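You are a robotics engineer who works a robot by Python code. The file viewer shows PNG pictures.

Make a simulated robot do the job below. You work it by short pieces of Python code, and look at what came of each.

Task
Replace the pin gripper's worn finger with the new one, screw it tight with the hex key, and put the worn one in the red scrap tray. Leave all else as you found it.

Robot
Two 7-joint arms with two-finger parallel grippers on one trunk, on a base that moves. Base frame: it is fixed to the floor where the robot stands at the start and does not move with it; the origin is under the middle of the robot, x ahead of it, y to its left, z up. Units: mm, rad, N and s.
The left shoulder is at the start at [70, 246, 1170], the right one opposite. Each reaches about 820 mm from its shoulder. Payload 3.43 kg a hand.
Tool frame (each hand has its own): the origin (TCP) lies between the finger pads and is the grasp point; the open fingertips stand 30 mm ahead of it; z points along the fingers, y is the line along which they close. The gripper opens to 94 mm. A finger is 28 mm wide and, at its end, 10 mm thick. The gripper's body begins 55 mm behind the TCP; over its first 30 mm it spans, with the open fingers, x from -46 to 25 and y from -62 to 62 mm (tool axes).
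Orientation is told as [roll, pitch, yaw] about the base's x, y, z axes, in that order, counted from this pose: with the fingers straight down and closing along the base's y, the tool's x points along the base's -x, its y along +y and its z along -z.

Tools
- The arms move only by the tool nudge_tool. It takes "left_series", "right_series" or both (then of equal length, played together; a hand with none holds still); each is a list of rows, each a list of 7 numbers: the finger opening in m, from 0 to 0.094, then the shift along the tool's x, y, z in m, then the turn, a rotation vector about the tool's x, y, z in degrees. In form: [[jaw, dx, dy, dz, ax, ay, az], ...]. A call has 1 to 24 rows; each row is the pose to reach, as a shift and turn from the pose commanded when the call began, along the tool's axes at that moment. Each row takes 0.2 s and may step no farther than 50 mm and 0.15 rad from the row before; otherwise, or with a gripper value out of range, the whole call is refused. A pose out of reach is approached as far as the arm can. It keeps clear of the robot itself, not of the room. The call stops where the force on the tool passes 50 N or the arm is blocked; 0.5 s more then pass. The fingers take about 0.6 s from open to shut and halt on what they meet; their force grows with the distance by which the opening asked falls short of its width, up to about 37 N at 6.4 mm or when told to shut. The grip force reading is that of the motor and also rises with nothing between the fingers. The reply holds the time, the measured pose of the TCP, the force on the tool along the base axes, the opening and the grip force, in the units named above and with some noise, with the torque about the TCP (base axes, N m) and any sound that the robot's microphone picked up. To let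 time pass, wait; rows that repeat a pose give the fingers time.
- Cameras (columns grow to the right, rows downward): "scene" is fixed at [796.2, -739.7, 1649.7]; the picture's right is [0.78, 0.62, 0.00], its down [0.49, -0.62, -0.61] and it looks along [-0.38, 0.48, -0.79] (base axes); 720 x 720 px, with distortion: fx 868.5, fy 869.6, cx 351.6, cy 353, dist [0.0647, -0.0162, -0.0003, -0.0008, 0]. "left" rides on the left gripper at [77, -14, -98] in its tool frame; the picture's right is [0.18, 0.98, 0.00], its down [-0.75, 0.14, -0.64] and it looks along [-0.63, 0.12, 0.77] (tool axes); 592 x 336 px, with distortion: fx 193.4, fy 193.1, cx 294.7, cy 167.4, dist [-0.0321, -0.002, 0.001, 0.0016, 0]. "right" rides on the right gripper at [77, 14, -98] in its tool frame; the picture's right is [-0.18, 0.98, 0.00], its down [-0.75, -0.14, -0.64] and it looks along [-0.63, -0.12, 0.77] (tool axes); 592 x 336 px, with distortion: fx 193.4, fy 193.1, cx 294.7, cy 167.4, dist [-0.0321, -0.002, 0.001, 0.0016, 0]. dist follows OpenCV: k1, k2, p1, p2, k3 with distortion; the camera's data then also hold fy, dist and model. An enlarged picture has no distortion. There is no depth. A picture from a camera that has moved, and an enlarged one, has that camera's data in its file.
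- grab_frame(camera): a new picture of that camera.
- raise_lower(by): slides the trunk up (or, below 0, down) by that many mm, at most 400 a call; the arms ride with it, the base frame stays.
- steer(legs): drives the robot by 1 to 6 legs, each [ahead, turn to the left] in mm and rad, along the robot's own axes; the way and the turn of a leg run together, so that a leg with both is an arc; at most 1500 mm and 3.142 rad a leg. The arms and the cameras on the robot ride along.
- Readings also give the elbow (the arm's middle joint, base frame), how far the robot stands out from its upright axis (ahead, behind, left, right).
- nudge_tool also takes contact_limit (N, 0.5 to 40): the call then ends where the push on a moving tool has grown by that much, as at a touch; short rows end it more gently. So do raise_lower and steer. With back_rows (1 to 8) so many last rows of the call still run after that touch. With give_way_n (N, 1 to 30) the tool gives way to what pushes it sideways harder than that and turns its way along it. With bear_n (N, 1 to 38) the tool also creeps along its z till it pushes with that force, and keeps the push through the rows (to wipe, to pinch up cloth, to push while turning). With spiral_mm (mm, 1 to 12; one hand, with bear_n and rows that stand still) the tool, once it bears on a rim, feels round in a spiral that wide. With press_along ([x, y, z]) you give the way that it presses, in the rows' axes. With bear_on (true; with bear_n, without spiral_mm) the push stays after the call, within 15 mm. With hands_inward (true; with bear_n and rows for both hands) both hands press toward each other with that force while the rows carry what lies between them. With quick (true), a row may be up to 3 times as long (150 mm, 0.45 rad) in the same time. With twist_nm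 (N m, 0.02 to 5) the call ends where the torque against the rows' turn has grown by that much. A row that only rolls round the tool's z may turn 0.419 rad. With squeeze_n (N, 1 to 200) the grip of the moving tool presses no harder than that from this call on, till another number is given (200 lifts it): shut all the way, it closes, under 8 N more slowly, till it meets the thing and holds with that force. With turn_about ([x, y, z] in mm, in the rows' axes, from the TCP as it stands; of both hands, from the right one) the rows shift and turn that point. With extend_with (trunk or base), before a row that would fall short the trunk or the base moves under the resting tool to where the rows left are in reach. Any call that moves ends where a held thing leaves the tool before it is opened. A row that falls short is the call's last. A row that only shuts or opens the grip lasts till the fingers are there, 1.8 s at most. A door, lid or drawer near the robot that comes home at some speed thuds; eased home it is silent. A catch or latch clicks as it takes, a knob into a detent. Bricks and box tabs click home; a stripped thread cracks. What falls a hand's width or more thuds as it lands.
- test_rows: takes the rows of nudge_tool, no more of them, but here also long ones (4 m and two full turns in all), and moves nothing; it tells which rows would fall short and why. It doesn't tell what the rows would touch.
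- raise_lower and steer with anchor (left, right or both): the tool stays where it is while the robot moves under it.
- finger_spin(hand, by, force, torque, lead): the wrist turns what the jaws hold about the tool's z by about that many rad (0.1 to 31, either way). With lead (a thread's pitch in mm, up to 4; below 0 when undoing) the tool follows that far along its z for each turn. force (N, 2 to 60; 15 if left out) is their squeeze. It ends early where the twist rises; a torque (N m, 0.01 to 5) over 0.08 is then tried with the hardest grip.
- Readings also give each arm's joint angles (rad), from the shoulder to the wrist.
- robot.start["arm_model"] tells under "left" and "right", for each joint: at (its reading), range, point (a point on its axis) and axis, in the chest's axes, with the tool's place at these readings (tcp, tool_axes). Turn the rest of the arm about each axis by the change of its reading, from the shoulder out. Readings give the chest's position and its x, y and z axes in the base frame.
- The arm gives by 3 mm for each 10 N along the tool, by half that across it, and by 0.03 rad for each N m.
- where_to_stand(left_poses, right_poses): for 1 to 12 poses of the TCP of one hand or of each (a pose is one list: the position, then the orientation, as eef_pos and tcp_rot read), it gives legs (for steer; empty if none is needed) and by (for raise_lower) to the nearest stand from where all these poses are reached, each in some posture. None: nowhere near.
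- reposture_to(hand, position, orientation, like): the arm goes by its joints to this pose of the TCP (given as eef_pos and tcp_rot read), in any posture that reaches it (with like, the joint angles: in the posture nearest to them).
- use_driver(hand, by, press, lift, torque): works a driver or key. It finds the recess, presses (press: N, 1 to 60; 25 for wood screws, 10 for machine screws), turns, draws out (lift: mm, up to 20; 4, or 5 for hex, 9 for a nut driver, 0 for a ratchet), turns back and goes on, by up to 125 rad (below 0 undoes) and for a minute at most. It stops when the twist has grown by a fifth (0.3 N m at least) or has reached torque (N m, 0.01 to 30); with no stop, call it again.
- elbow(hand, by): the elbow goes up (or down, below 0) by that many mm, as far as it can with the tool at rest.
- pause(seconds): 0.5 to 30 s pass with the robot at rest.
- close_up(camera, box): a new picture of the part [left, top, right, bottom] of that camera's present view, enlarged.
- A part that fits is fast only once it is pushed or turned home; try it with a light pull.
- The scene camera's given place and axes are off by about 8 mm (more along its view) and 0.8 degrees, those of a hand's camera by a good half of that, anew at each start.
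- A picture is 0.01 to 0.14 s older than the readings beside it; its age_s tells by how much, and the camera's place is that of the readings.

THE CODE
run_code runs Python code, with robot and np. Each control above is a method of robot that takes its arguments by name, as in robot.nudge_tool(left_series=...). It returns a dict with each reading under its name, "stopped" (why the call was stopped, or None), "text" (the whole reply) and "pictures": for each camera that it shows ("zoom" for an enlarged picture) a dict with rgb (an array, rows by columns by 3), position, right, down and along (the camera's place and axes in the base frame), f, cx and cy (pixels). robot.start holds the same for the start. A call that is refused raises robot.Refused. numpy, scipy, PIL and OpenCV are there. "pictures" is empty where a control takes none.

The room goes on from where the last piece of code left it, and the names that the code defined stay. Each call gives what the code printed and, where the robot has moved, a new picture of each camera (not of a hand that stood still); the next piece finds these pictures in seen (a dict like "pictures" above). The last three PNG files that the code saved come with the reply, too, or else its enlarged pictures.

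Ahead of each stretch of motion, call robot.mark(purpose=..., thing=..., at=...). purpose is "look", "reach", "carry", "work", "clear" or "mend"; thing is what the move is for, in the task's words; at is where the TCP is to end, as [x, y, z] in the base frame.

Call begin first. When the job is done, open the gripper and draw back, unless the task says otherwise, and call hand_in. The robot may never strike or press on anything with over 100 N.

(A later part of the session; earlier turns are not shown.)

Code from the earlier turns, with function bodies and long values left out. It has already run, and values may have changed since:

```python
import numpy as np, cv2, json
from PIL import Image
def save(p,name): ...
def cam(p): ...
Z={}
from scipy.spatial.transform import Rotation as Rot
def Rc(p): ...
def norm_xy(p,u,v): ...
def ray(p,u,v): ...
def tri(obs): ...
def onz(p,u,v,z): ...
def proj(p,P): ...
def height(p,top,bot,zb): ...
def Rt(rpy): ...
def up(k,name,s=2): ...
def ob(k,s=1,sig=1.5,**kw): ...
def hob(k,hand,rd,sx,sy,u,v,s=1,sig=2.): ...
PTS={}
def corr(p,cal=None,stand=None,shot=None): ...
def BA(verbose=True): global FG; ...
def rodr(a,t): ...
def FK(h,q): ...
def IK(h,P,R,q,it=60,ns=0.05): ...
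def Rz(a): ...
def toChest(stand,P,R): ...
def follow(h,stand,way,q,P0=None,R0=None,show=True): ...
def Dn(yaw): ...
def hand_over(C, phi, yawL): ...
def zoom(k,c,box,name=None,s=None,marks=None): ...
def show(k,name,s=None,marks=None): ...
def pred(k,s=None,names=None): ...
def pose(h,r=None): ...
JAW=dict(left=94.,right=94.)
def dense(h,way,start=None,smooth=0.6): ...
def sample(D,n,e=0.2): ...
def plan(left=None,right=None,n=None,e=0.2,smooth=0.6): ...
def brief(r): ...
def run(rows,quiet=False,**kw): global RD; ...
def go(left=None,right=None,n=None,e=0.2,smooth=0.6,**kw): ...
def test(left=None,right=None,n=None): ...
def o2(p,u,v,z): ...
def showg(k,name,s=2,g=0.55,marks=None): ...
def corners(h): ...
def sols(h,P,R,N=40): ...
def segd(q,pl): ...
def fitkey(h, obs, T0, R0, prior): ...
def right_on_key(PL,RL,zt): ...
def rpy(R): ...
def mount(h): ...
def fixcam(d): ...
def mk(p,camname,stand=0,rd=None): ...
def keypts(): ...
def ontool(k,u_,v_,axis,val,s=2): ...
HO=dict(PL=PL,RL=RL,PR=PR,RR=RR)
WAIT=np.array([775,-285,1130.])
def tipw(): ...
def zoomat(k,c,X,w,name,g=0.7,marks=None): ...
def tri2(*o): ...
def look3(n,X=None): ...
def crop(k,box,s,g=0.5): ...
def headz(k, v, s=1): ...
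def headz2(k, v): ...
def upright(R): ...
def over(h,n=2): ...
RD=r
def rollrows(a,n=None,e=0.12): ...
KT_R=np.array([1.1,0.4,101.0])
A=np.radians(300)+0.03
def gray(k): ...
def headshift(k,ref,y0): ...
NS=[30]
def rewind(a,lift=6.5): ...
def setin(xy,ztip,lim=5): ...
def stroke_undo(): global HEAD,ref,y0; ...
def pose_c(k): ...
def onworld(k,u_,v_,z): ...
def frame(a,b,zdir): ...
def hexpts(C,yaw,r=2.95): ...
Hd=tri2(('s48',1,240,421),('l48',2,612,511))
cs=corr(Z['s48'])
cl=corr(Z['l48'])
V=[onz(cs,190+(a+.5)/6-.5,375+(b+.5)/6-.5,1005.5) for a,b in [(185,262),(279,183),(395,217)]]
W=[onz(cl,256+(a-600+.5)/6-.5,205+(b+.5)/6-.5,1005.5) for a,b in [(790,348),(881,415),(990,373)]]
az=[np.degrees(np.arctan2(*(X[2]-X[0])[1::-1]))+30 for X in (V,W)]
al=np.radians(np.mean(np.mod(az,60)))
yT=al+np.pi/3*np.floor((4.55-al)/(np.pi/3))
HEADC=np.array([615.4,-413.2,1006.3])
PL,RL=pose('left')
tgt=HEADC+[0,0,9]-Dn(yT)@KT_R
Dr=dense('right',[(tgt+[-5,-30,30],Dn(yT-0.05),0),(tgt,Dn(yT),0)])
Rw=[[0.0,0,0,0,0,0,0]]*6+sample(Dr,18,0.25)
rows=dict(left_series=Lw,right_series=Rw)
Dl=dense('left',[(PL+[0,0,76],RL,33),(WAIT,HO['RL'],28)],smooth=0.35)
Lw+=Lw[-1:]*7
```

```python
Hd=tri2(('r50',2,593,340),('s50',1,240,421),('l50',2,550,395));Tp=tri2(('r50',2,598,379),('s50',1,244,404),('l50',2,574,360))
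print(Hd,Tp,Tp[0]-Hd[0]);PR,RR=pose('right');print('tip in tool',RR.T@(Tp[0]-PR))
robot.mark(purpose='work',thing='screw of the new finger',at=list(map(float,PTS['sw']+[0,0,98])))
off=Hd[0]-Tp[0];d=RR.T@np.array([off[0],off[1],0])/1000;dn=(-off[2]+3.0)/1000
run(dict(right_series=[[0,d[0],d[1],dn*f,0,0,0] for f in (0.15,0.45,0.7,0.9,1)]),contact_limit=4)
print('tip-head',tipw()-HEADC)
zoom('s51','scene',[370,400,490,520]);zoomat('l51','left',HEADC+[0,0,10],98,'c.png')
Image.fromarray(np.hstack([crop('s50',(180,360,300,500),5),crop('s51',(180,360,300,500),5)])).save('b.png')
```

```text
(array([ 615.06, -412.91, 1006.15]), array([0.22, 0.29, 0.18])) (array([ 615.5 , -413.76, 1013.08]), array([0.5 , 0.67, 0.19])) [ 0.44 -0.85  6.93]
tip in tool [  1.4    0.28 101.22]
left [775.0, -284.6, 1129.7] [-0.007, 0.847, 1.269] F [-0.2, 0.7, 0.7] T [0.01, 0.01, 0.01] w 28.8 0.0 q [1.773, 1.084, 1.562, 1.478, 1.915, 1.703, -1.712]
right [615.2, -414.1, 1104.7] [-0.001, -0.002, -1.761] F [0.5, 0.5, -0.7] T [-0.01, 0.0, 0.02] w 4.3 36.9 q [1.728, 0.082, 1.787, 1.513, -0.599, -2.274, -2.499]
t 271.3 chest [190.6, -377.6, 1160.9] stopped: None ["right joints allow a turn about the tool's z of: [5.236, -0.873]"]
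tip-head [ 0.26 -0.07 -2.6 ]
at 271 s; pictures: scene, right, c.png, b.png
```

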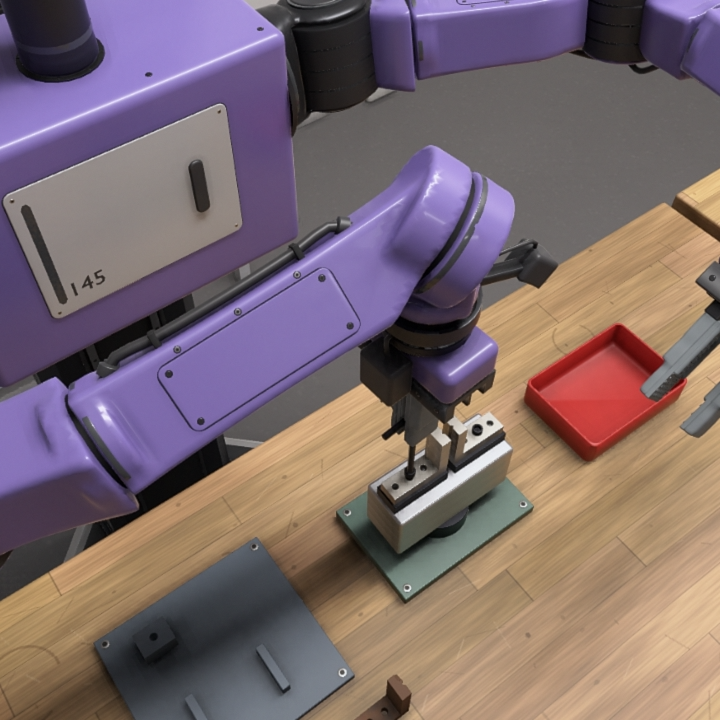

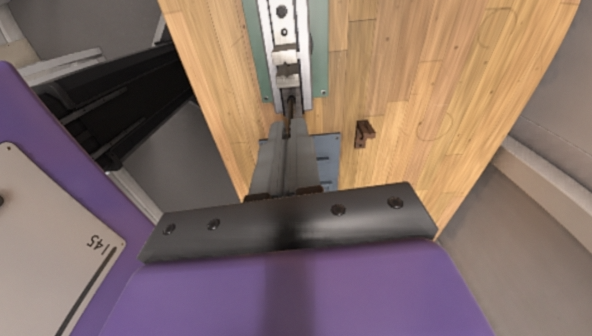

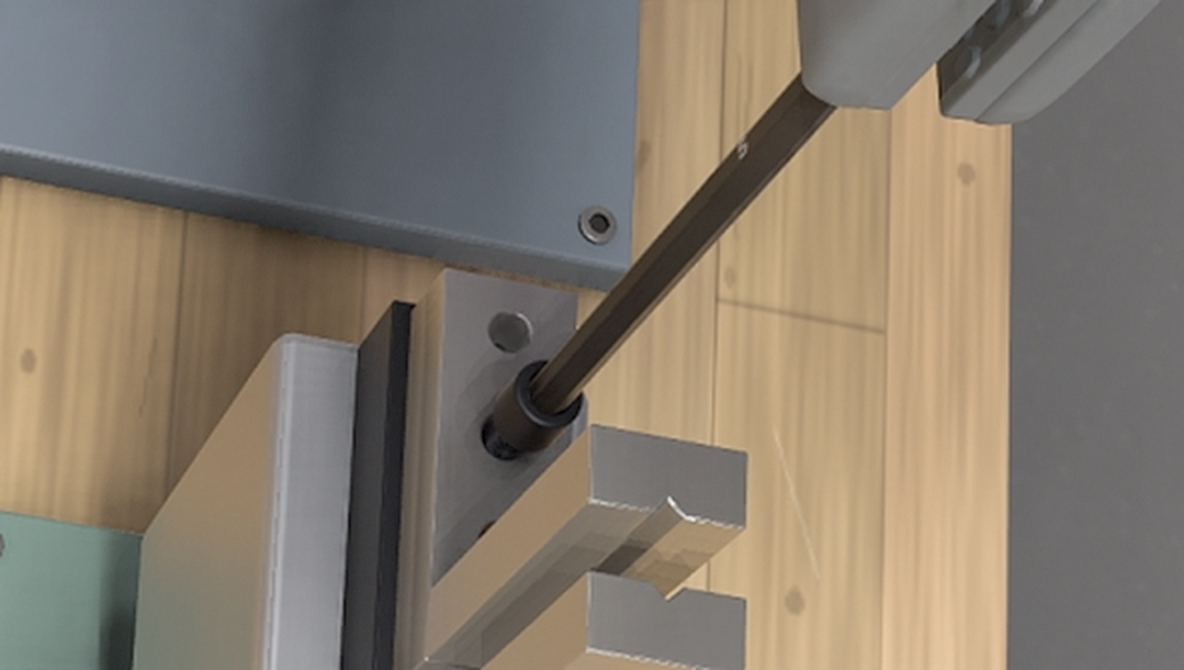

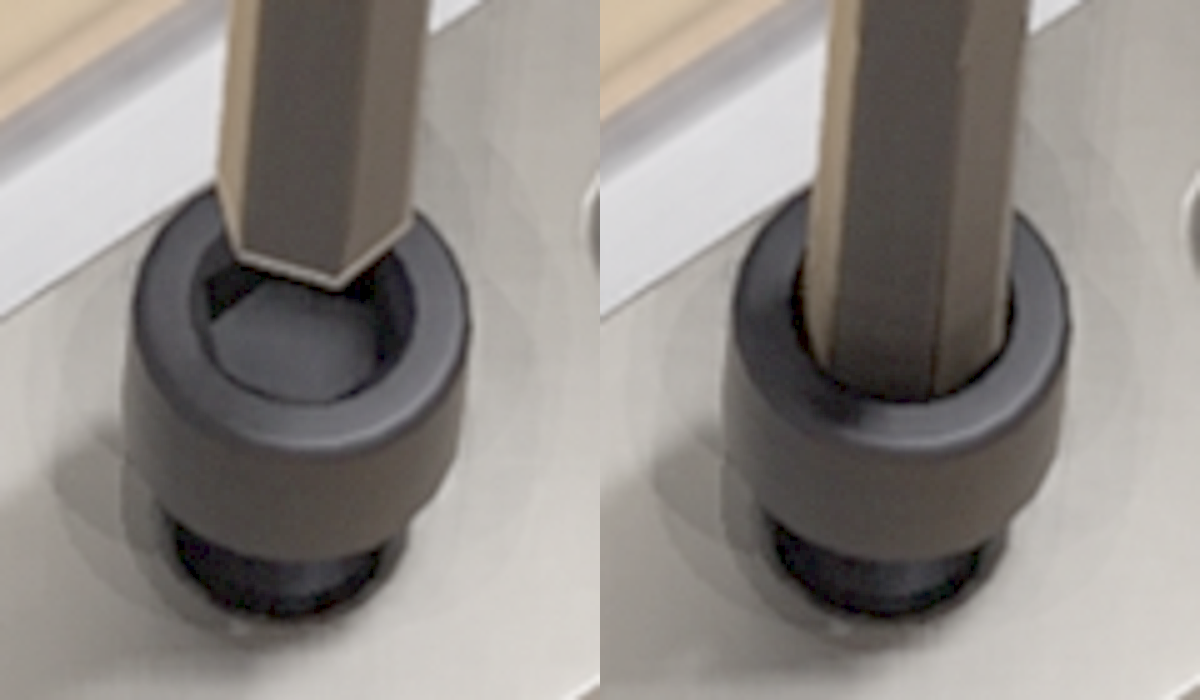

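```python
KT_R=np.array([1.2,0.35,101.0]);TA=[1.2,0.35,0.]
HEAD=5.05;ref='s51';y0=int(round(450-(HEAD-4.45)*3.5));XY=tipw()[:2]
def stroke_do(a=A,tw=0.25,**kw):
    global HEAD,ref,y0
    y1=RD['right_tcp_rot'][2]
    run(rollrows(a,**kw),bear_n=6,twist_nm=tw,turn_about=TA,quiet=True)
    k='s%d'%NS[0];NS[0]+=1;zoom(k,'scene',[370,400,490,520]);dh=headshift(k,ref,y0)
    print('stroke: yaw',y1,'->',RD['right_tcp_rot'],'tip',(tipw()-PTS['sw']).round(1),'F',RD['right_force'],RD['right_torque'],'w',RD['right_grip_width'],'rise',np.round(dh,2),RD['stopped'],[l for l in RD['text'].split('\n') if not l.startswith(('time_s','left_','right_','trunk','robot x','stands','chest'))])
    Image.fromarray(np.hstack([crop(ref,(180,360,300,500),5),crop(k,(180,360,300,500),5)])).save('b.png')
    HEAD+=dh[0];y0=int(round(450-(HEAD-4.45)*3.5));ref=k
    return dh[0]
NS[0]=52
stroke_do();print(HEAD)
```

```text
stroke: yaw -1.761 -> [0.004, 0.007, -0.454] tip [0.6 0.2 0.9] F [-1.2, 0.1, -1.8] [0.04, 0.09, 0.02] w 4.3 rise [-0.79  0.11  0.96] stopped in row 15 (right hand): the arm was blocked (upper arm on the robot's body); the commanded pose is now the measured one ["right joints allow a turn about the tool's z of: [0.0, -5.934]", 'the right upper arm leant on something, up to 52 N', 'hardest press of base, trunk or arm so far: 52 N', 'stops so far: 1', "stopped in row 15 (right hand): the arm was blocked (upper arm on the robot's body); the commanded pose is now the measured one"]
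4.264285714285714
at 275 s; hardest press of base, trunk or arm so far: 52 N; pictures: scene, right, b.png
```

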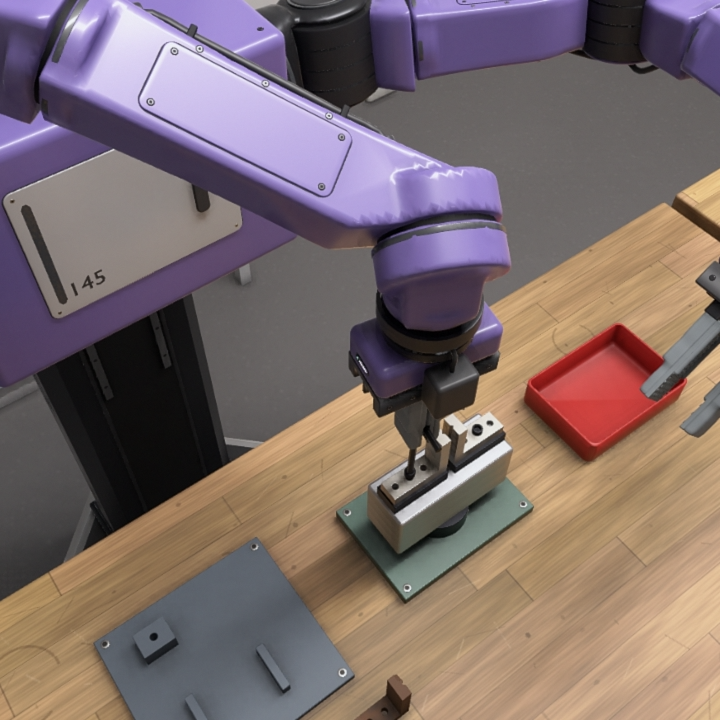

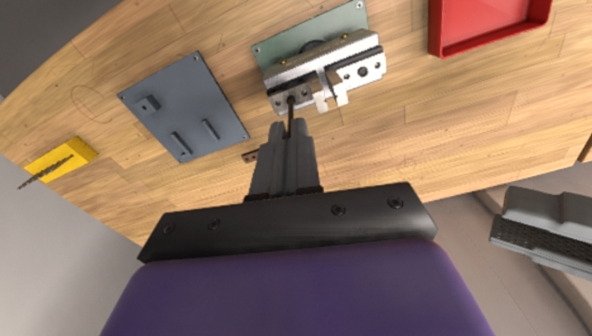

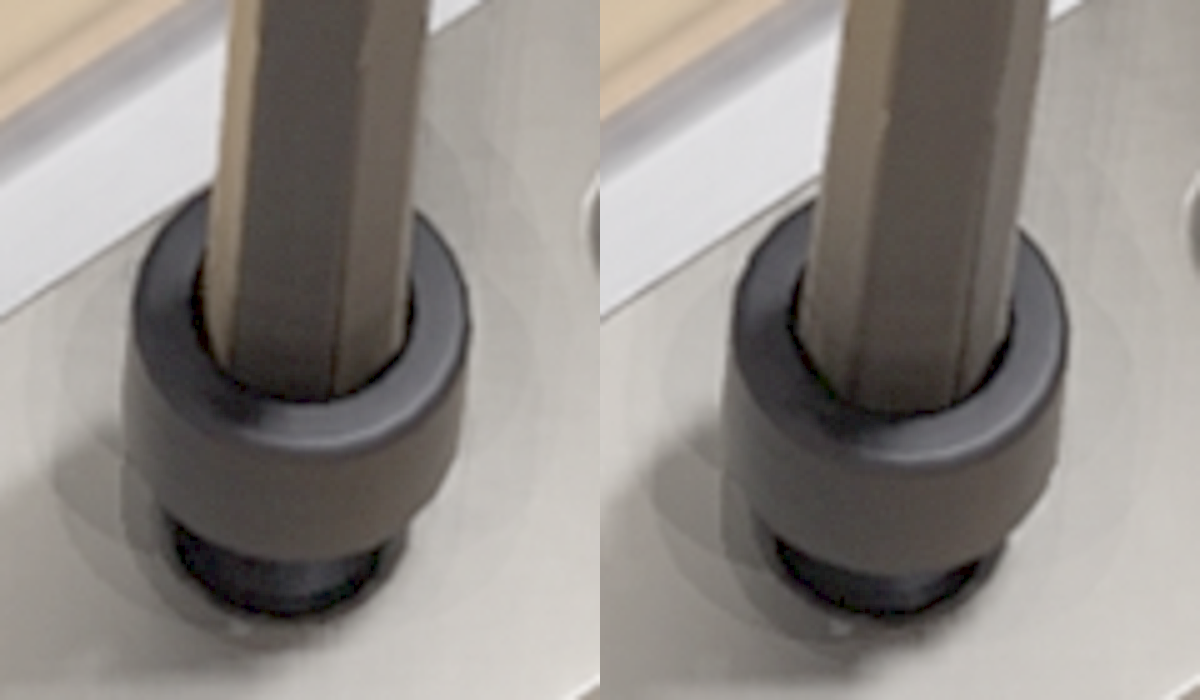

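```python
print(RD['right_joint angles'],RD['right_elbow'])
robot.mark(purpose='mend',thing='screw of the new finger',at=list(map(float,RD['right_eef_pos'])))
r=robot.elbow(hand='right',by=-50);RD=r;brief(r);print(RD['right_elbow'],tipw()-PTS['sw'])
```

```text
[2.784, -0.337, 0.668, 1.511, 0.419, -1.353, 1.288] [333.3, -553.7, 1404.2]
left [775.2, -285.0, 1129.6] [-0.006, 0.847, 1.268] F [-1.3, -0.8, 0.3] T [0.0, -0.02, -0.01] w 28.8 0.0 q [1.773, 1.086, 1.562, 1.478, 1.915, 1.702, -1.71]
right [617.7, -415.5, 1103.1] [0.005, 0.011, -0.452] F [0.2, -0.5, 0.0] T [-0.05, 0.04, -0.02] w 4.3 37.1 q [2.354, 0.005, 1.122, 1.504, -0.253, -1.562, 1.836]
t 276.1 chest [190.8, -378.1, 1161.0] stopped: None ['the right upper arm leant on something, up to 39 N', 'hardest press of base, trunk or arm so far: 52 N', 'stops so far: 1']
[406.1, -667.9, 1356.4] [ 0.68 -0.54  0.88]
at 276 s; hardest press of base, trunk or arm so far: 52 N; pictures: scene
```

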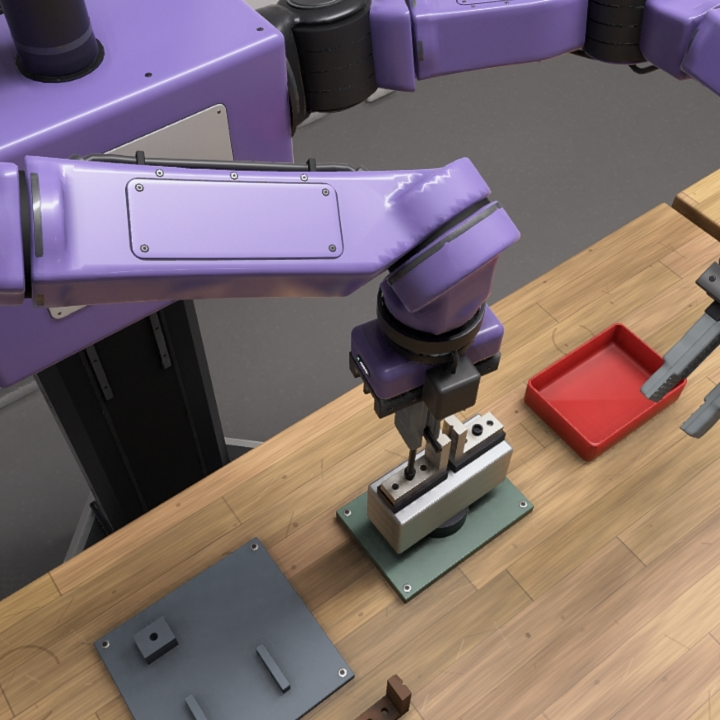

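```python
robot.mark(purpose='work',thing='screw of the new finger',at=list(map(float,PTS['sw']+[0,0,98])))
A4=np.radians(240)+0.03
def extra(): return [l for l in RD['text'].split('\n') if not l.startswith(('time_s','left_','right_','trunk','robot x','stands','chest','hardest','stops so'))]
def rewind2(a,lift=7):
    rr=rollrows(a)['right_series']
    rows=[[0,0,0,-lift/1000*.5,0,0,0],[0,0,0,-lift/1000,0,0,0]]+[[0,0,0,-lift/1000,0,0,x[6]] for x in rr]
    run(dict(right_series=rows),quiet=True,turn_about=TA);print(' rewound',RD['right_tcp_rot'],RD['right_joint angles'],extra())
def setin2(xy,ztip,lim=4):
    PR,RR=pose('right');t=tipw();Rg=upright(RR);a=np.degrees(Rot.from_matrix(RR.T@Rg).as_rotvec())*0.7
    d=RR.T@np.array([xy[0]-t[0],xy[1]-t[1],0])*0.7/1000;dn=RR.T@np.array([0,0,ztip-t[2]])/1000
    run(dict(right_series=[[0,*(d+dn*f),*a] for f in (0.15,0.5,0.85,1)]),quiet=True,contact_limit=lim,turn_about=list(map(float,KT_R)))
    t2=tipw();print(' before',(t-PTS['sw']).round(1),'in',(t2-PTS['sw']).round(1),'F',RD['right_force'],'rot',RD['right_tcp_rot'],RD['stopped'])
    return t2[2]-ztip
def stroke_plain(a=A4,tw=0.25,**kw):
    global HEAD,ref,y0
    y1=RD['right_tcp_rot'][2];rows=rollrows(a,**kw)
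    t=robot.test_rows(**rows)['text'];assert 'every row' in t,t
    run(rows,twist_nm=tw,turn_about=TA,quiet=True)
    k='s%d'%NS[0];NS[0]+=1;zoom(k,'scene',[370,400,490,520]);dh=headshift(k,ref,y0)
    print('stroke: yaw',y1,'->',RD['right_tcp_rot'],'tip',(tipw()-PTS['sw']).round(1),'F',RD['right_force'],RD['right_torque'],'w',RD['right_grip_width'],'rise',np.round(dh,2),RD['right_joint angles'],extra())
    Image.fromarray(np.hstack([crop(ref,(180,360,300,500),5),crop(k,(180,360,300,500),5)])).save('b.png')
    HEAD+=dh[0];y0=int(round(450-(HEAD-4.45)*3.5));ref=k
    return dh[0]
XY=PTS['sw'][:2]+[0.2,-0.1]
rewind2(-A4,8)
e=setin2(XY,PTS['sw'][2]+HEAD-3.6)
if e<1.6:
    stroke_plain(A4-0.2)
print(HEAD)
```

```text
rewound [-0.002, 0.001, -2.515] [1.653, 0.054, 1.892, 1.503, -0.571, -2.436, -1.628] ["right joints allow a turn about the tool's z of: [5.585, -1.571]"]
 before [ 1.2 -1.6  6.8] in [0.6 1.6 3.6] F [0.2, 0.7, 1.3] rot [0.0, 0.001, -2.517] stopped in row 4 (right hand): the force on the tool changed by as much as was asked; the commanded pose now lies on the row's line, as far along as the tool got
4.264285714285714
at 281 s; hardest press of base, trunk or arm so far: 52 N; pictures: scene, right
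```

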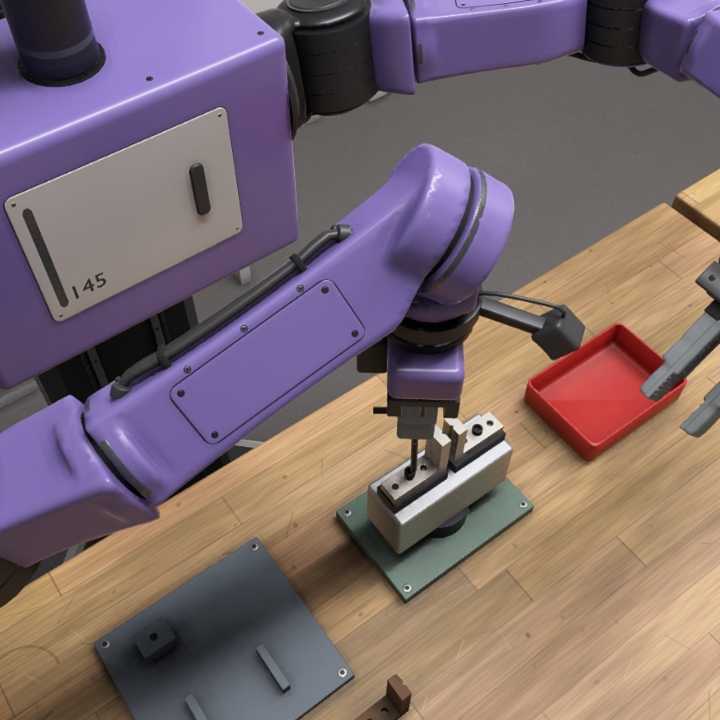

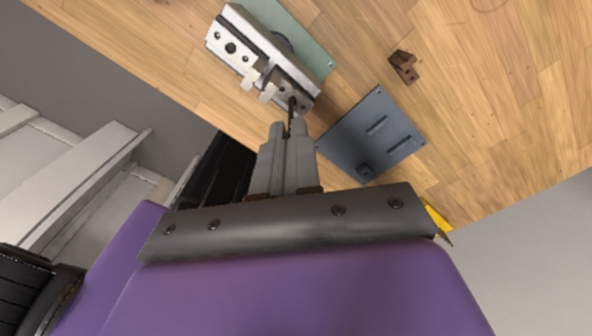

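```python
zoom('s60','scene',[370,400,490,520]);zoomat('l60','left',HEADC+[0,0,10],98,'c.png');zoomat('r60','right',HEADC,98,'a.png',g=0.6)
Image.fromarray(np.hstack([crop(ref,(180,360,300,500),5),crop('s60',(180,360,300,500),5)])).save('b.png');print(headshift('s60',ref,y0),RD['chest position'],RD['right_eef_pos'])
```

```text
(np.float64(0.07142857142857142), np.float64(0.17857142857142858), np.float32(0.8991973)) [189.6, -378.5, 1158.6] [614.7, -412.1, 1105.8]
at 281 s; hardest press of base, trunk or arm so far: 52 N; pictures: c.png, a.png, b.png
```

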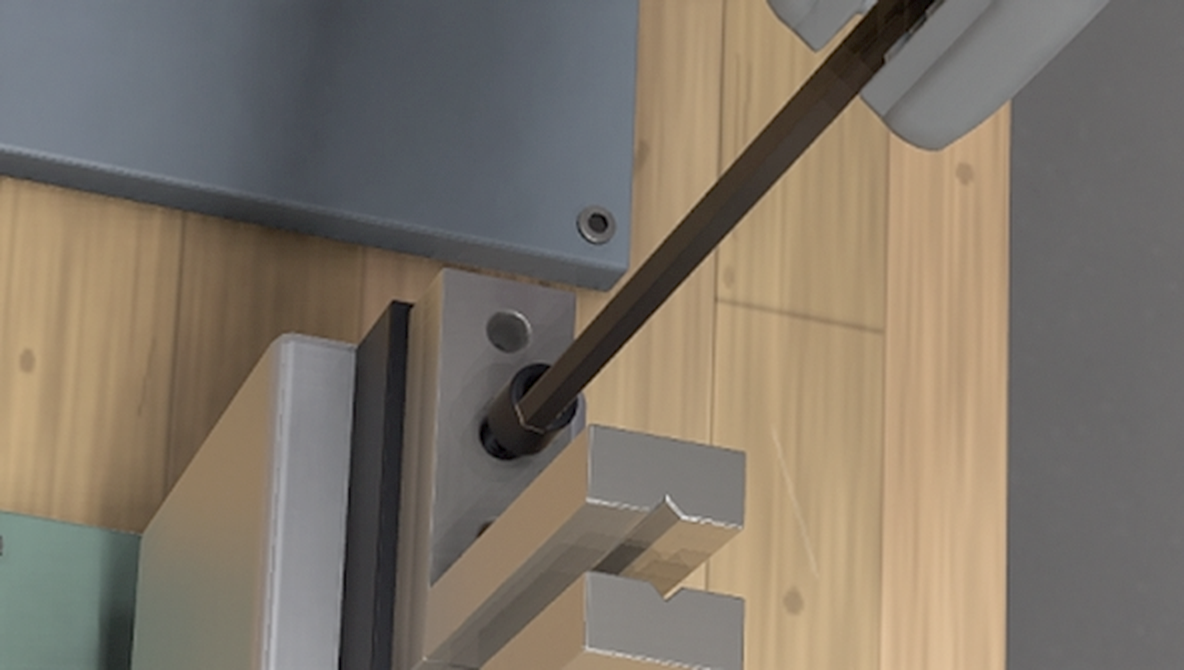

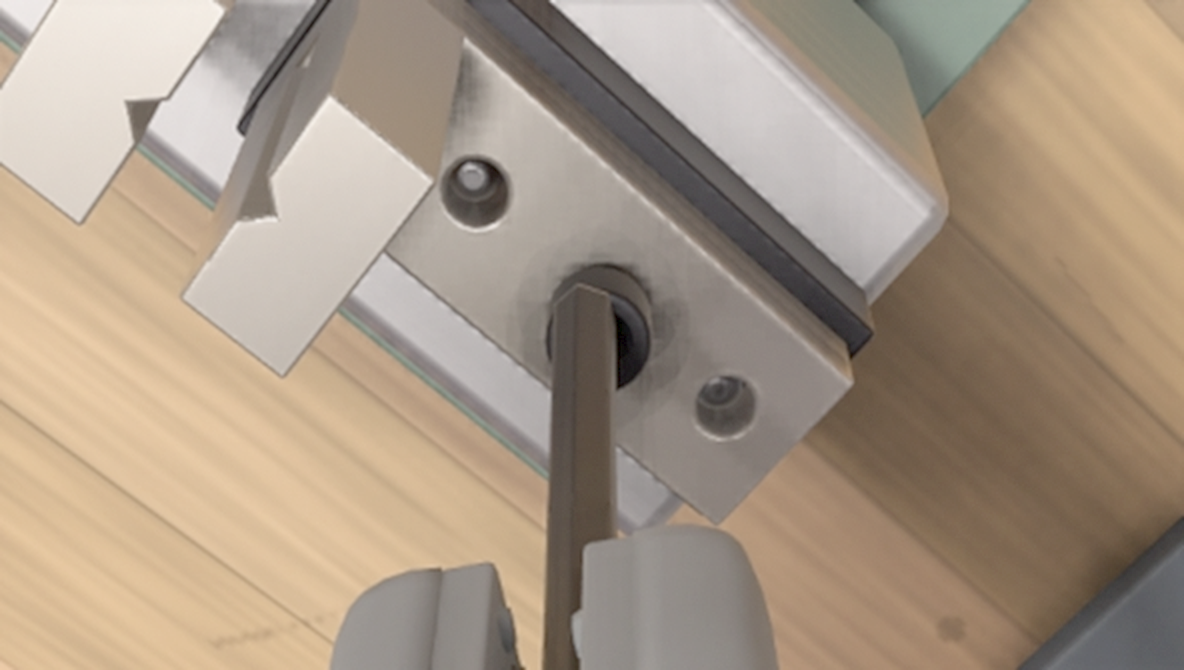

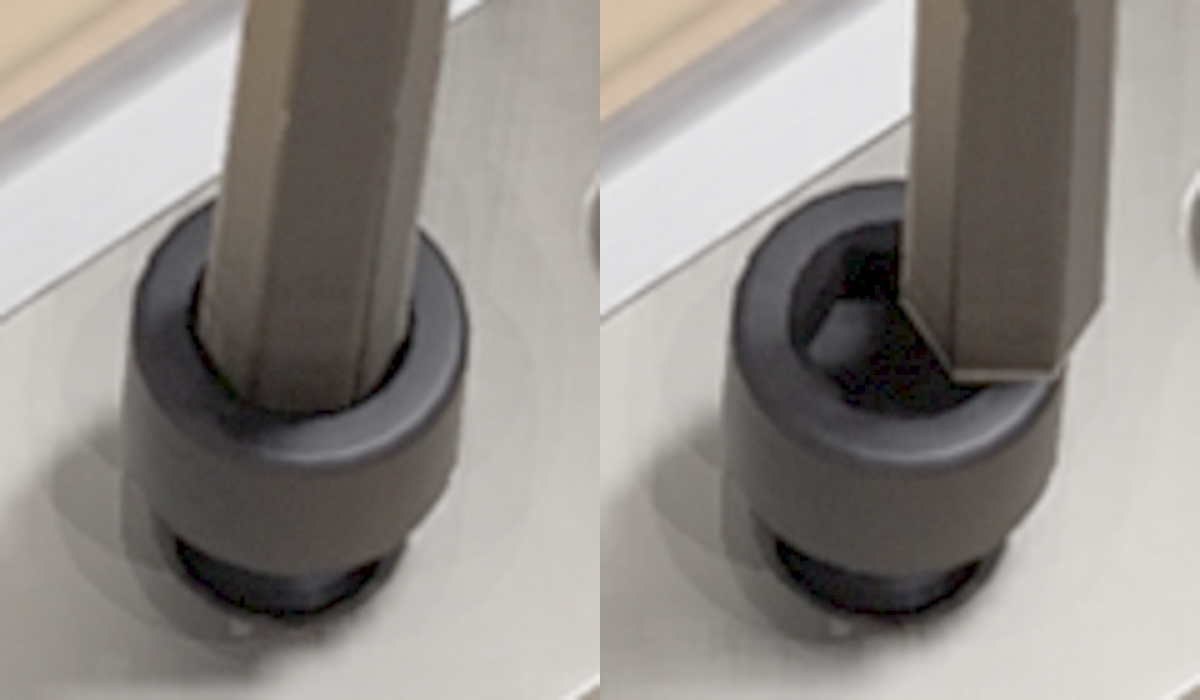

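```python
Tp=tri2(('r60',2,583,312),('s60',1,180+403/5,360+300/5),('l60',2,534,413));Hd=tri2(('r60',2,599,338),('s60',1,240,424.5),('l60',2,545,398));print(Tp,Hd,Tp[0]-Hd[0])
PR,RR=pose('right');print('tip in tool',RR.T@(Tp[0]-PR))
off=Hd[0]-Tp[0];d=RR.T@np.array([off[0],off[1],0])/1000
run(dict(right_series=[[0,0,0,-0.003,0,0,0],[0,d[0]*.6,d[1]*.6,-0.004,0,0,0],[0,d[0],d[1],-0.003,0,0,0],[0,d[0],d[1],-0.001,0,0,0]]))
def peek(n):
    zoom('s%d'%n,'scene',[370,400,490,520]);zoom('r%d'%n,'right',[242,70,340,126])
    a=crop('s%d'%n,(180,360,300,500),5);b=crop('r%d'%n,(236,95,356,235),5,0.6)
    Image.fromarray(np.hstack([a,b])).save('b.png')
peek(61)
```

```text
(array([ 617.33, -410.75, 1005.95]), array([0.54, 0.25, 0.35])) (array([ 615.37, -412.97, 1005.65]), array([0.35, 0.27, 0.28])) [1.96 2.22 0.29]
tip in tool [ 2.82  0.44 99.86]
left [774.9, -284.5, 1129.7] [-0.009, 0.848, 1.267] F [0.1, 0.4, 0.9] T [0.04, 0.03, 0.0] w 28.8 0.1 q [1.78, 1.082, 1.564, 1.473, 1.913, 1.71, -1.71]
right [613.0, -415.3, 1107.4] [-0.002, 0.001, -2.517] F [0.3, -0.3, -0.5] T [0.04, 0.01, -0.01] w 4.3 37.0 q [1.649, 0.065, 1.885, 1.524, -0.578, -2.423, -1.625]
t 282.2 chest [189.7, -378.5, 1158.7] stopped: None ["right joints allow a turn about the tool's z of: [5.585, -1.745]", 'hardest press of base, trunk or arm so far: 52 N', 'stops so far: 1']
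at 282 s; hardest press of base, trunk or arm so far: 52 N; pictures: scene, b.png
```

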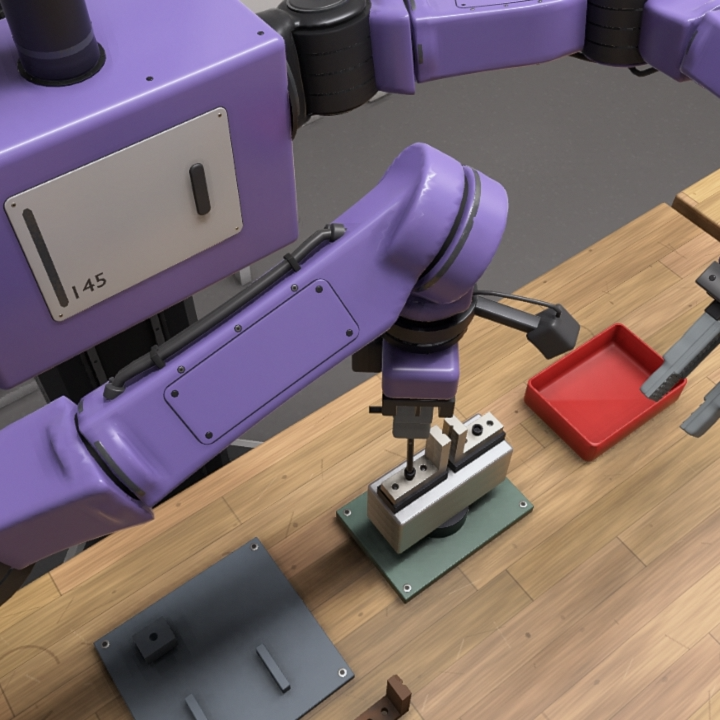

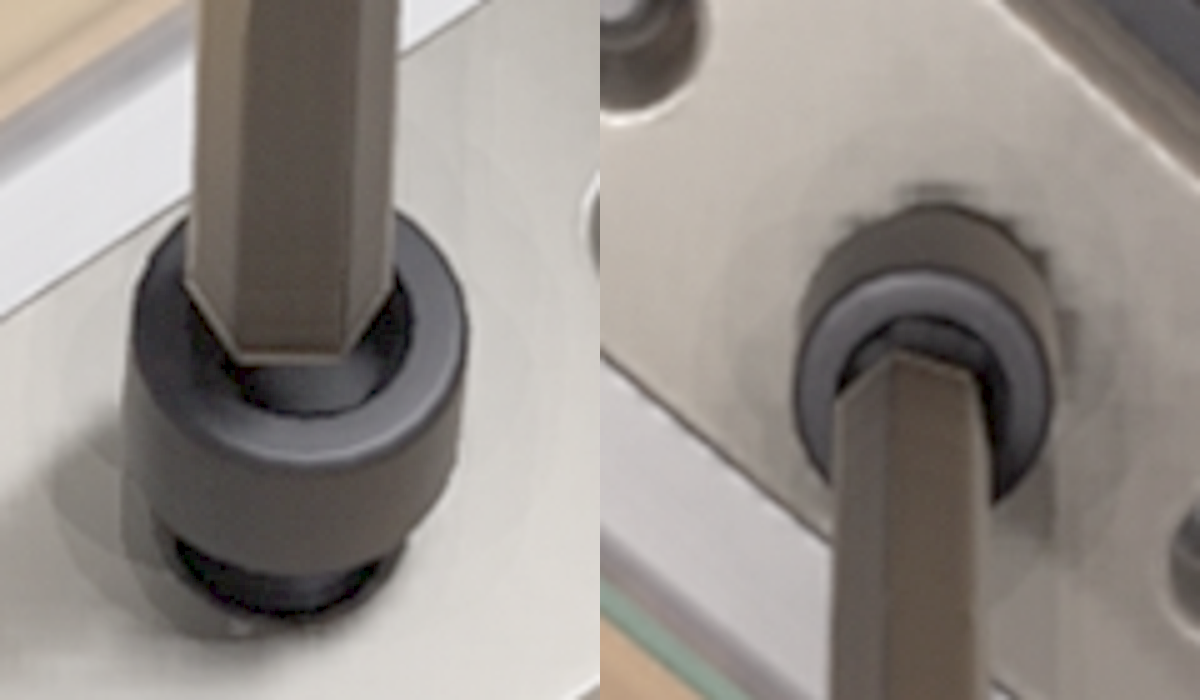

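```python
KT_R=np.array([2.6,0.4,100.3]);TA=[2.6,0.4,0.]
def down(dn,dx=0,dy=0,lim=4):
    run(dict(right_series=[[0,dx/1000,dy/1000,dn*f/1000,0,0,0] for f in (0.2,0.55,0.85,1)]),quiet=True,contact_limit=lim)
    t=tipw()-PTS['sw'];print(' in',t.round(1),'depth %.1f'%(HEAD-t[2]),'F',RD['right_force'],RD['right_torque'],RD['stopped']);return HEAD-t[2]
print(tipw()-PTS['sw'])
dep=down(5.2,0.2,0.35)
if dep>2.0: stroke_plain(A4-0.2)
else: peek(62)
print(HEAD)
```

```text
[-0.01 -0.7   5.85]
 in [0.2 0.7 0.4] depth 3.9 F [0.4, -0.6, 1.7] [-0.02, 0.02, -0.03] None
stroke: yaw -2.517 -> [0.007, 0.001, -0.249] tip [ 0.9  0.7 -0. ] F [-1.0, 0.5, 0.5] [0.07, 0.03, -0.01] w 4.3 rise [-0.64 -0.04  0.99] [2.459, -0.044, 1.023, 1.51, -0.145, -1.484, 1.524] ["right joints allow a turn about the tool's z of: [1.571, -5.585]"]
3.6214285714285714
at 286 s; hardest press of base, trunk or arm so far: 52 N; pictures: scene, right, b.png
```

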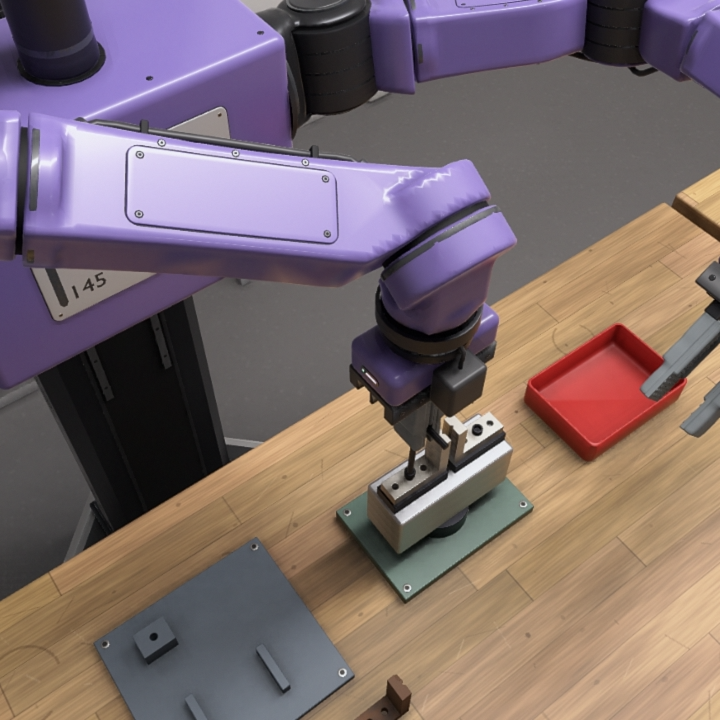

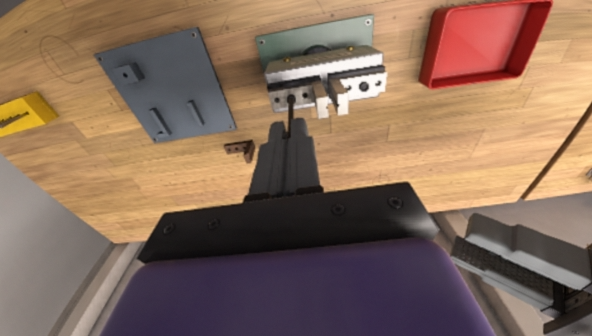

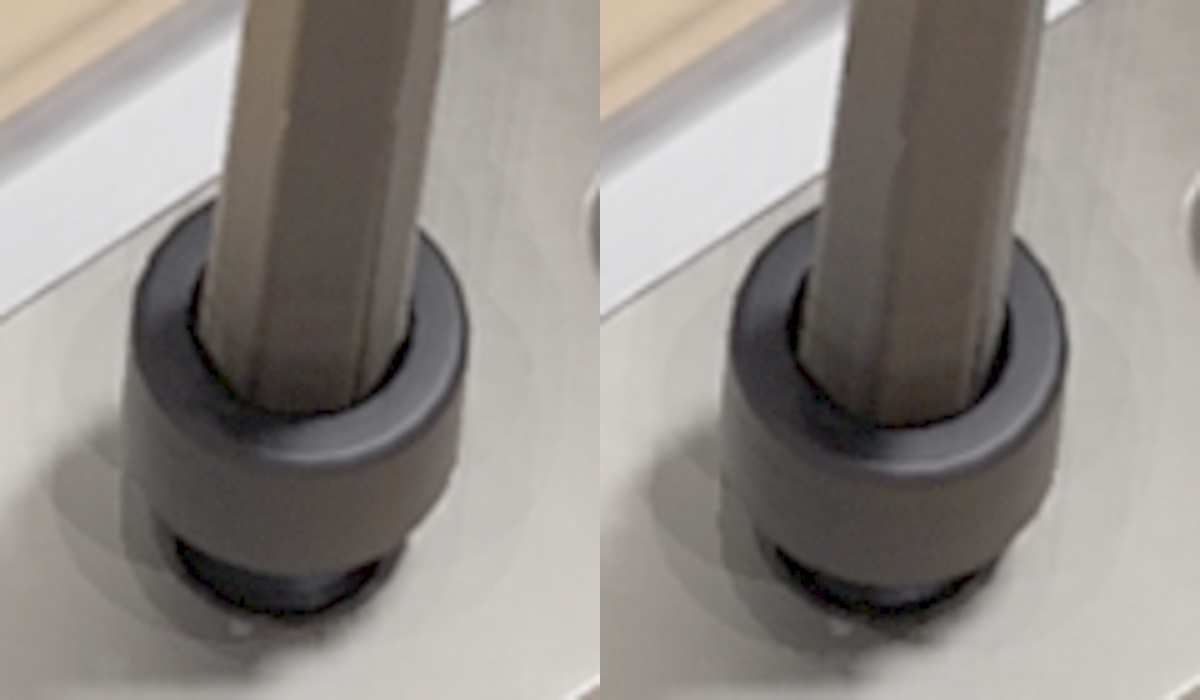

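```python
for i in range(4):
    rewind2(-A4,8);print(' up',(tipw()-PTS['sw']).round(1))
    dep=down(8.6)
    if dep<2.2:
        peek(63);print('not in');break
    dh=stroke_plain(A4)
    if RD['stopped'] or dh>-0.4 or HEAD<0.9:break
print(HEAD)
```

```text
rewound [-0.005, 0.003, -2.313] [1.648, 0.058, 1.906, 1.511, -0.553, -2.461, -1.806] ["right joints allow a turn about the tool's z of: [5.76, -1.396]"]
 up [ 0.1 -0.3  8.5]
 in [-0.1 -0.6  1.2] depth 2.5 F [-0.5, 0.1, 1.4] [0.0, 0.06, -0.07] None
stroke: yaw -2.317 -> [0.007, 0.0, -0.253] tip [-1.   1.1 -0.9] F [-1.2, 2.5, 0.6] [0.17, 0.07, 0.05] w 4.3 rise [-0.64  0.    0.99] [2.478, -0.054, 1.004, 1.511, -0.124, -1.47, 1.506] ["right joints allow a turn about the tool's z of: [1.571, -5.585]"]
 rewound [-0.003, 0.004, -2.316] [1.614, 0.058, 1.913, 1.525, -0.581, -2.464, -1.796] ["right joints allow a turn about the tool's z of: [5.76, -1.396]"]
 up [ 0.7 -0.4  7.7]
 in [-0.2 -1.  -0.6] depth 3.6 F [-0.6, -0.3, 2.4] [-0.03, 0.15, -0.02] None
stroke: yaw -2.316 -> [0.006, -0.001, -0.25] tip [ 0.2 -0.9 -1.1] F [-0.5, 2.5, 1.3] [0.22, 0.01, -0.01] w 4.3 rise [-0.64  0.    0.99] [2.491, -0.068, 0.979, 1.522, -0.113, -1.438, 1.478] ["right joints allow a turn about the tool's z of: [1.396, -5.585]"]
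 rewound [-0.002, 0.001, -2.318] [1.642, 0.065, 1.887, 1.522, -0.579, -2.426, -1.827] ["right joints allow a turn about the tool's z of: [5.76, -1.396]"]
 up [ 0.8 -2.2  8. ]
 in [-0.2  0.2 -2. ] depth 4.3 F [0.3, -0.6, 3.2] [-0.03, 0.06, -0.02] None
stroke: yaw -2.32 -> [0.01, 0.003, -0.249] tip [ 0.8  0.5 -1.6] F [-0.1, 0.6, 0.3] [0.11, -0.01, 0.0] w 4.3 rise [-0.64 -0.04  0.99] [2.473, -0.054, 0.997, 1.522, -0.134, -1.449, 1.497] ["right joints allow a turn about the tool's z of: [1.396, -5.585]"]
 rewound [-0.005, 0.0, -2.312] [1.627, 0.065, 1.892, 1.524, -0.59, -2.431, -1.829] ["right joints allow a turn about the tool's z of: [5.76, -1.396]"]
 up [-0.5 -0.2  6.4]
 in [ 0.3 -1.5 -1.7] depth 3.4 F [0.3, 0.1, 1.0] [-0.07, 0.0, 0.0] None
stroke: yaw -2.316 -> [0.008, -0.002, -0.25] tip [ 0.5  0.3 -1.6] F [0.6, 1.2, 0.6] [0.18, -0.03, -0.02] w 4.3 rise [-0.64  0.    0.99] [2.438, -0.04, 1.023, 1.527, -0.182, -1.454, 1.529] ["right joints allow a turn about the tool's z of: [1.571, -5.585]"]
1.0500000000000003
at 315 s; hardest press of base, trunk or arm so far: 52 N; pictures: scene, b.png
```

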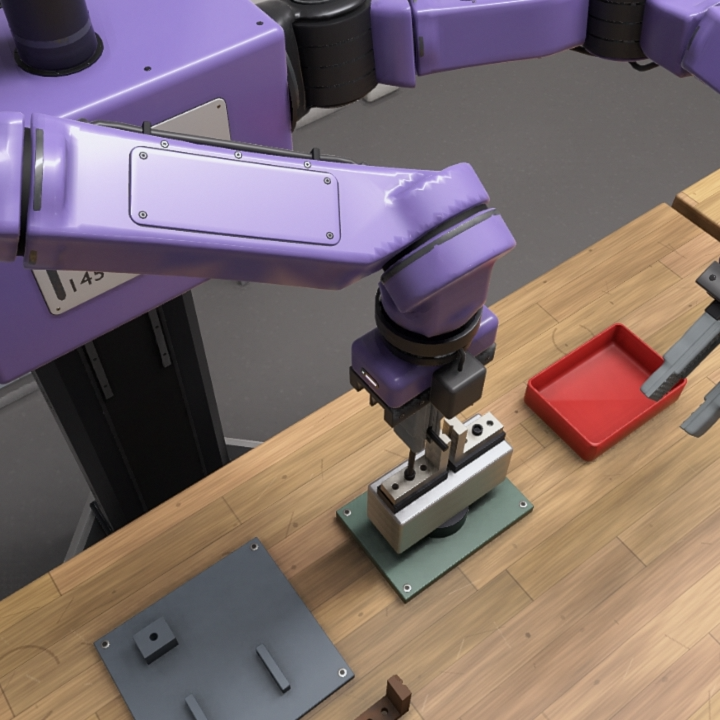

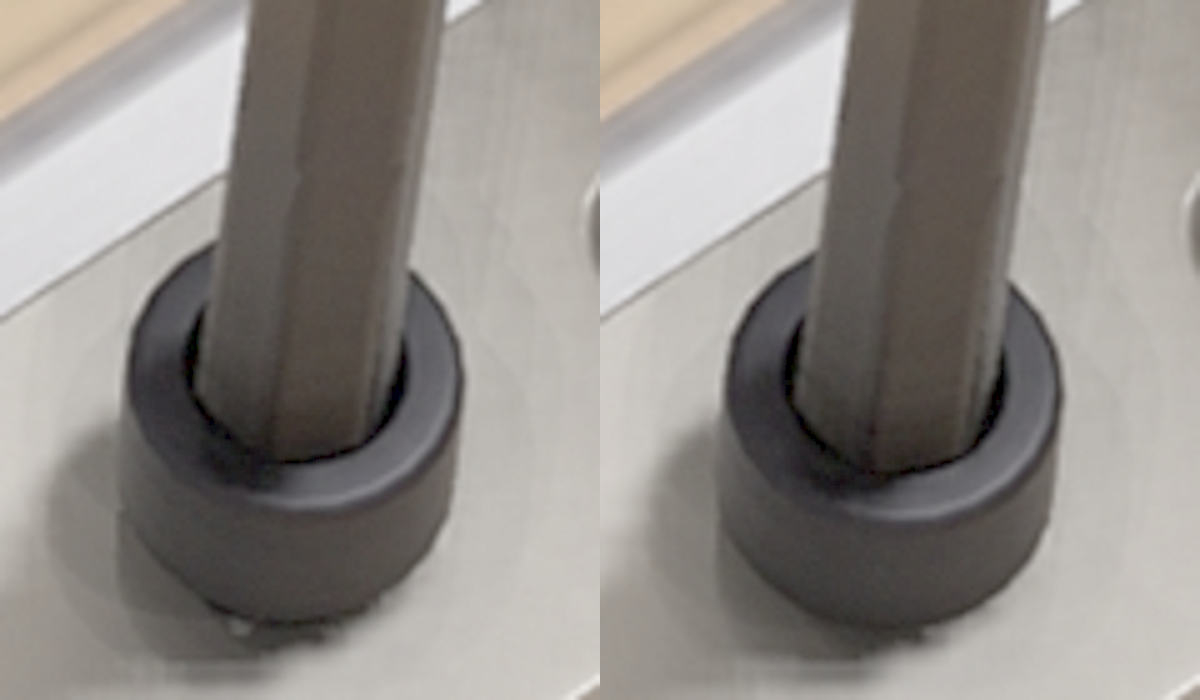

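```python
for i in range(2):
    rewind2(-A4,8)
    dep=down(8.7)
    if dep<2.2:
        peek(63);print('not in');break
    dh=stroke_plain(A4,tw=0.25,**({} if i==0 else dict(n=22)))
    if RD['stopped']:break
print(HEAD)
Image.fromarray(np.hstack([crop('s3',(180,390,300,510),5),crop(ref,(180,390,300,510),5)])).save('b.png')
```

```text
rewound [-0.004, -0.001, -2.319] [1.614, 0.059, 1.901, 1.525, -0.59, -2.449, -1.808] ["right joints allow a turn about the tool's z of: [5.76, -1.396]"]
 in [-0.  -0.6  0.9] depth 0.1 F [-0.9, -0.7, -0.2] [-0.01, -0.05, 0.02] stopped in row 4 (right hand): the force on the tool changed by as much as was asked; the commanded pose now lies on the row's line, as far along as the tool got
not in
1.0500000000000003
at 320 s; hardest press of base, trunk or arm so far: 52 N; pictures: scene, right, b.png
```

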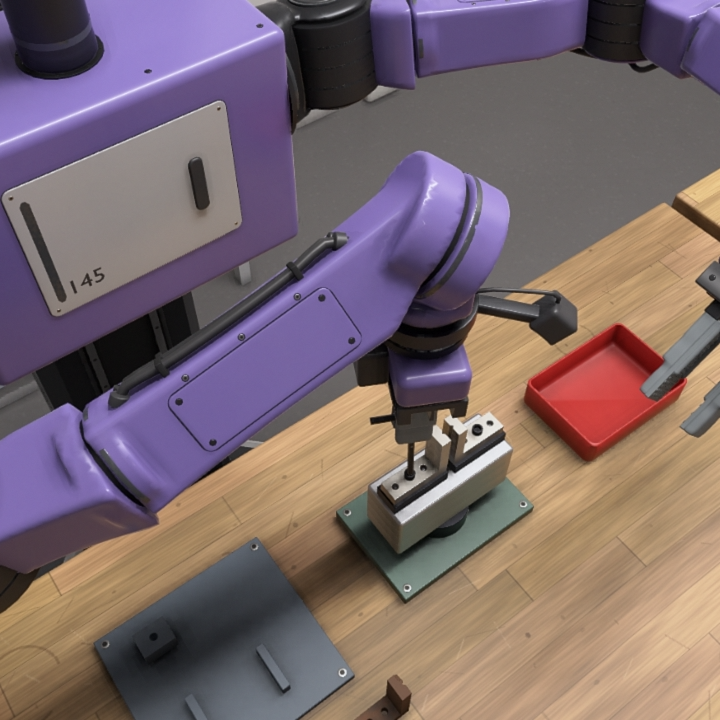

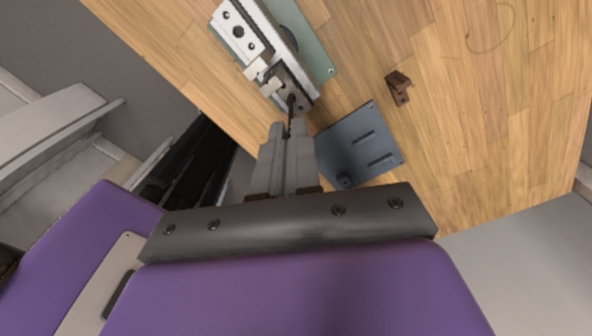

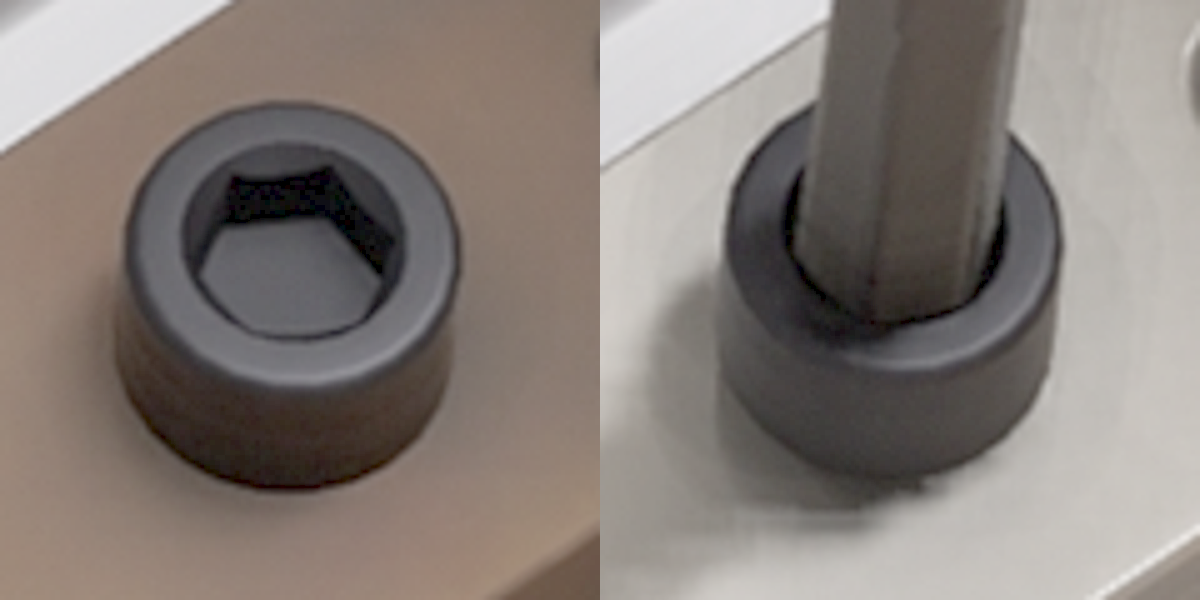

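```python
peek(70)
```

```text
at 320 s; hardest press of base, trunk or arm so far: 52 N; pictures: b.png
```

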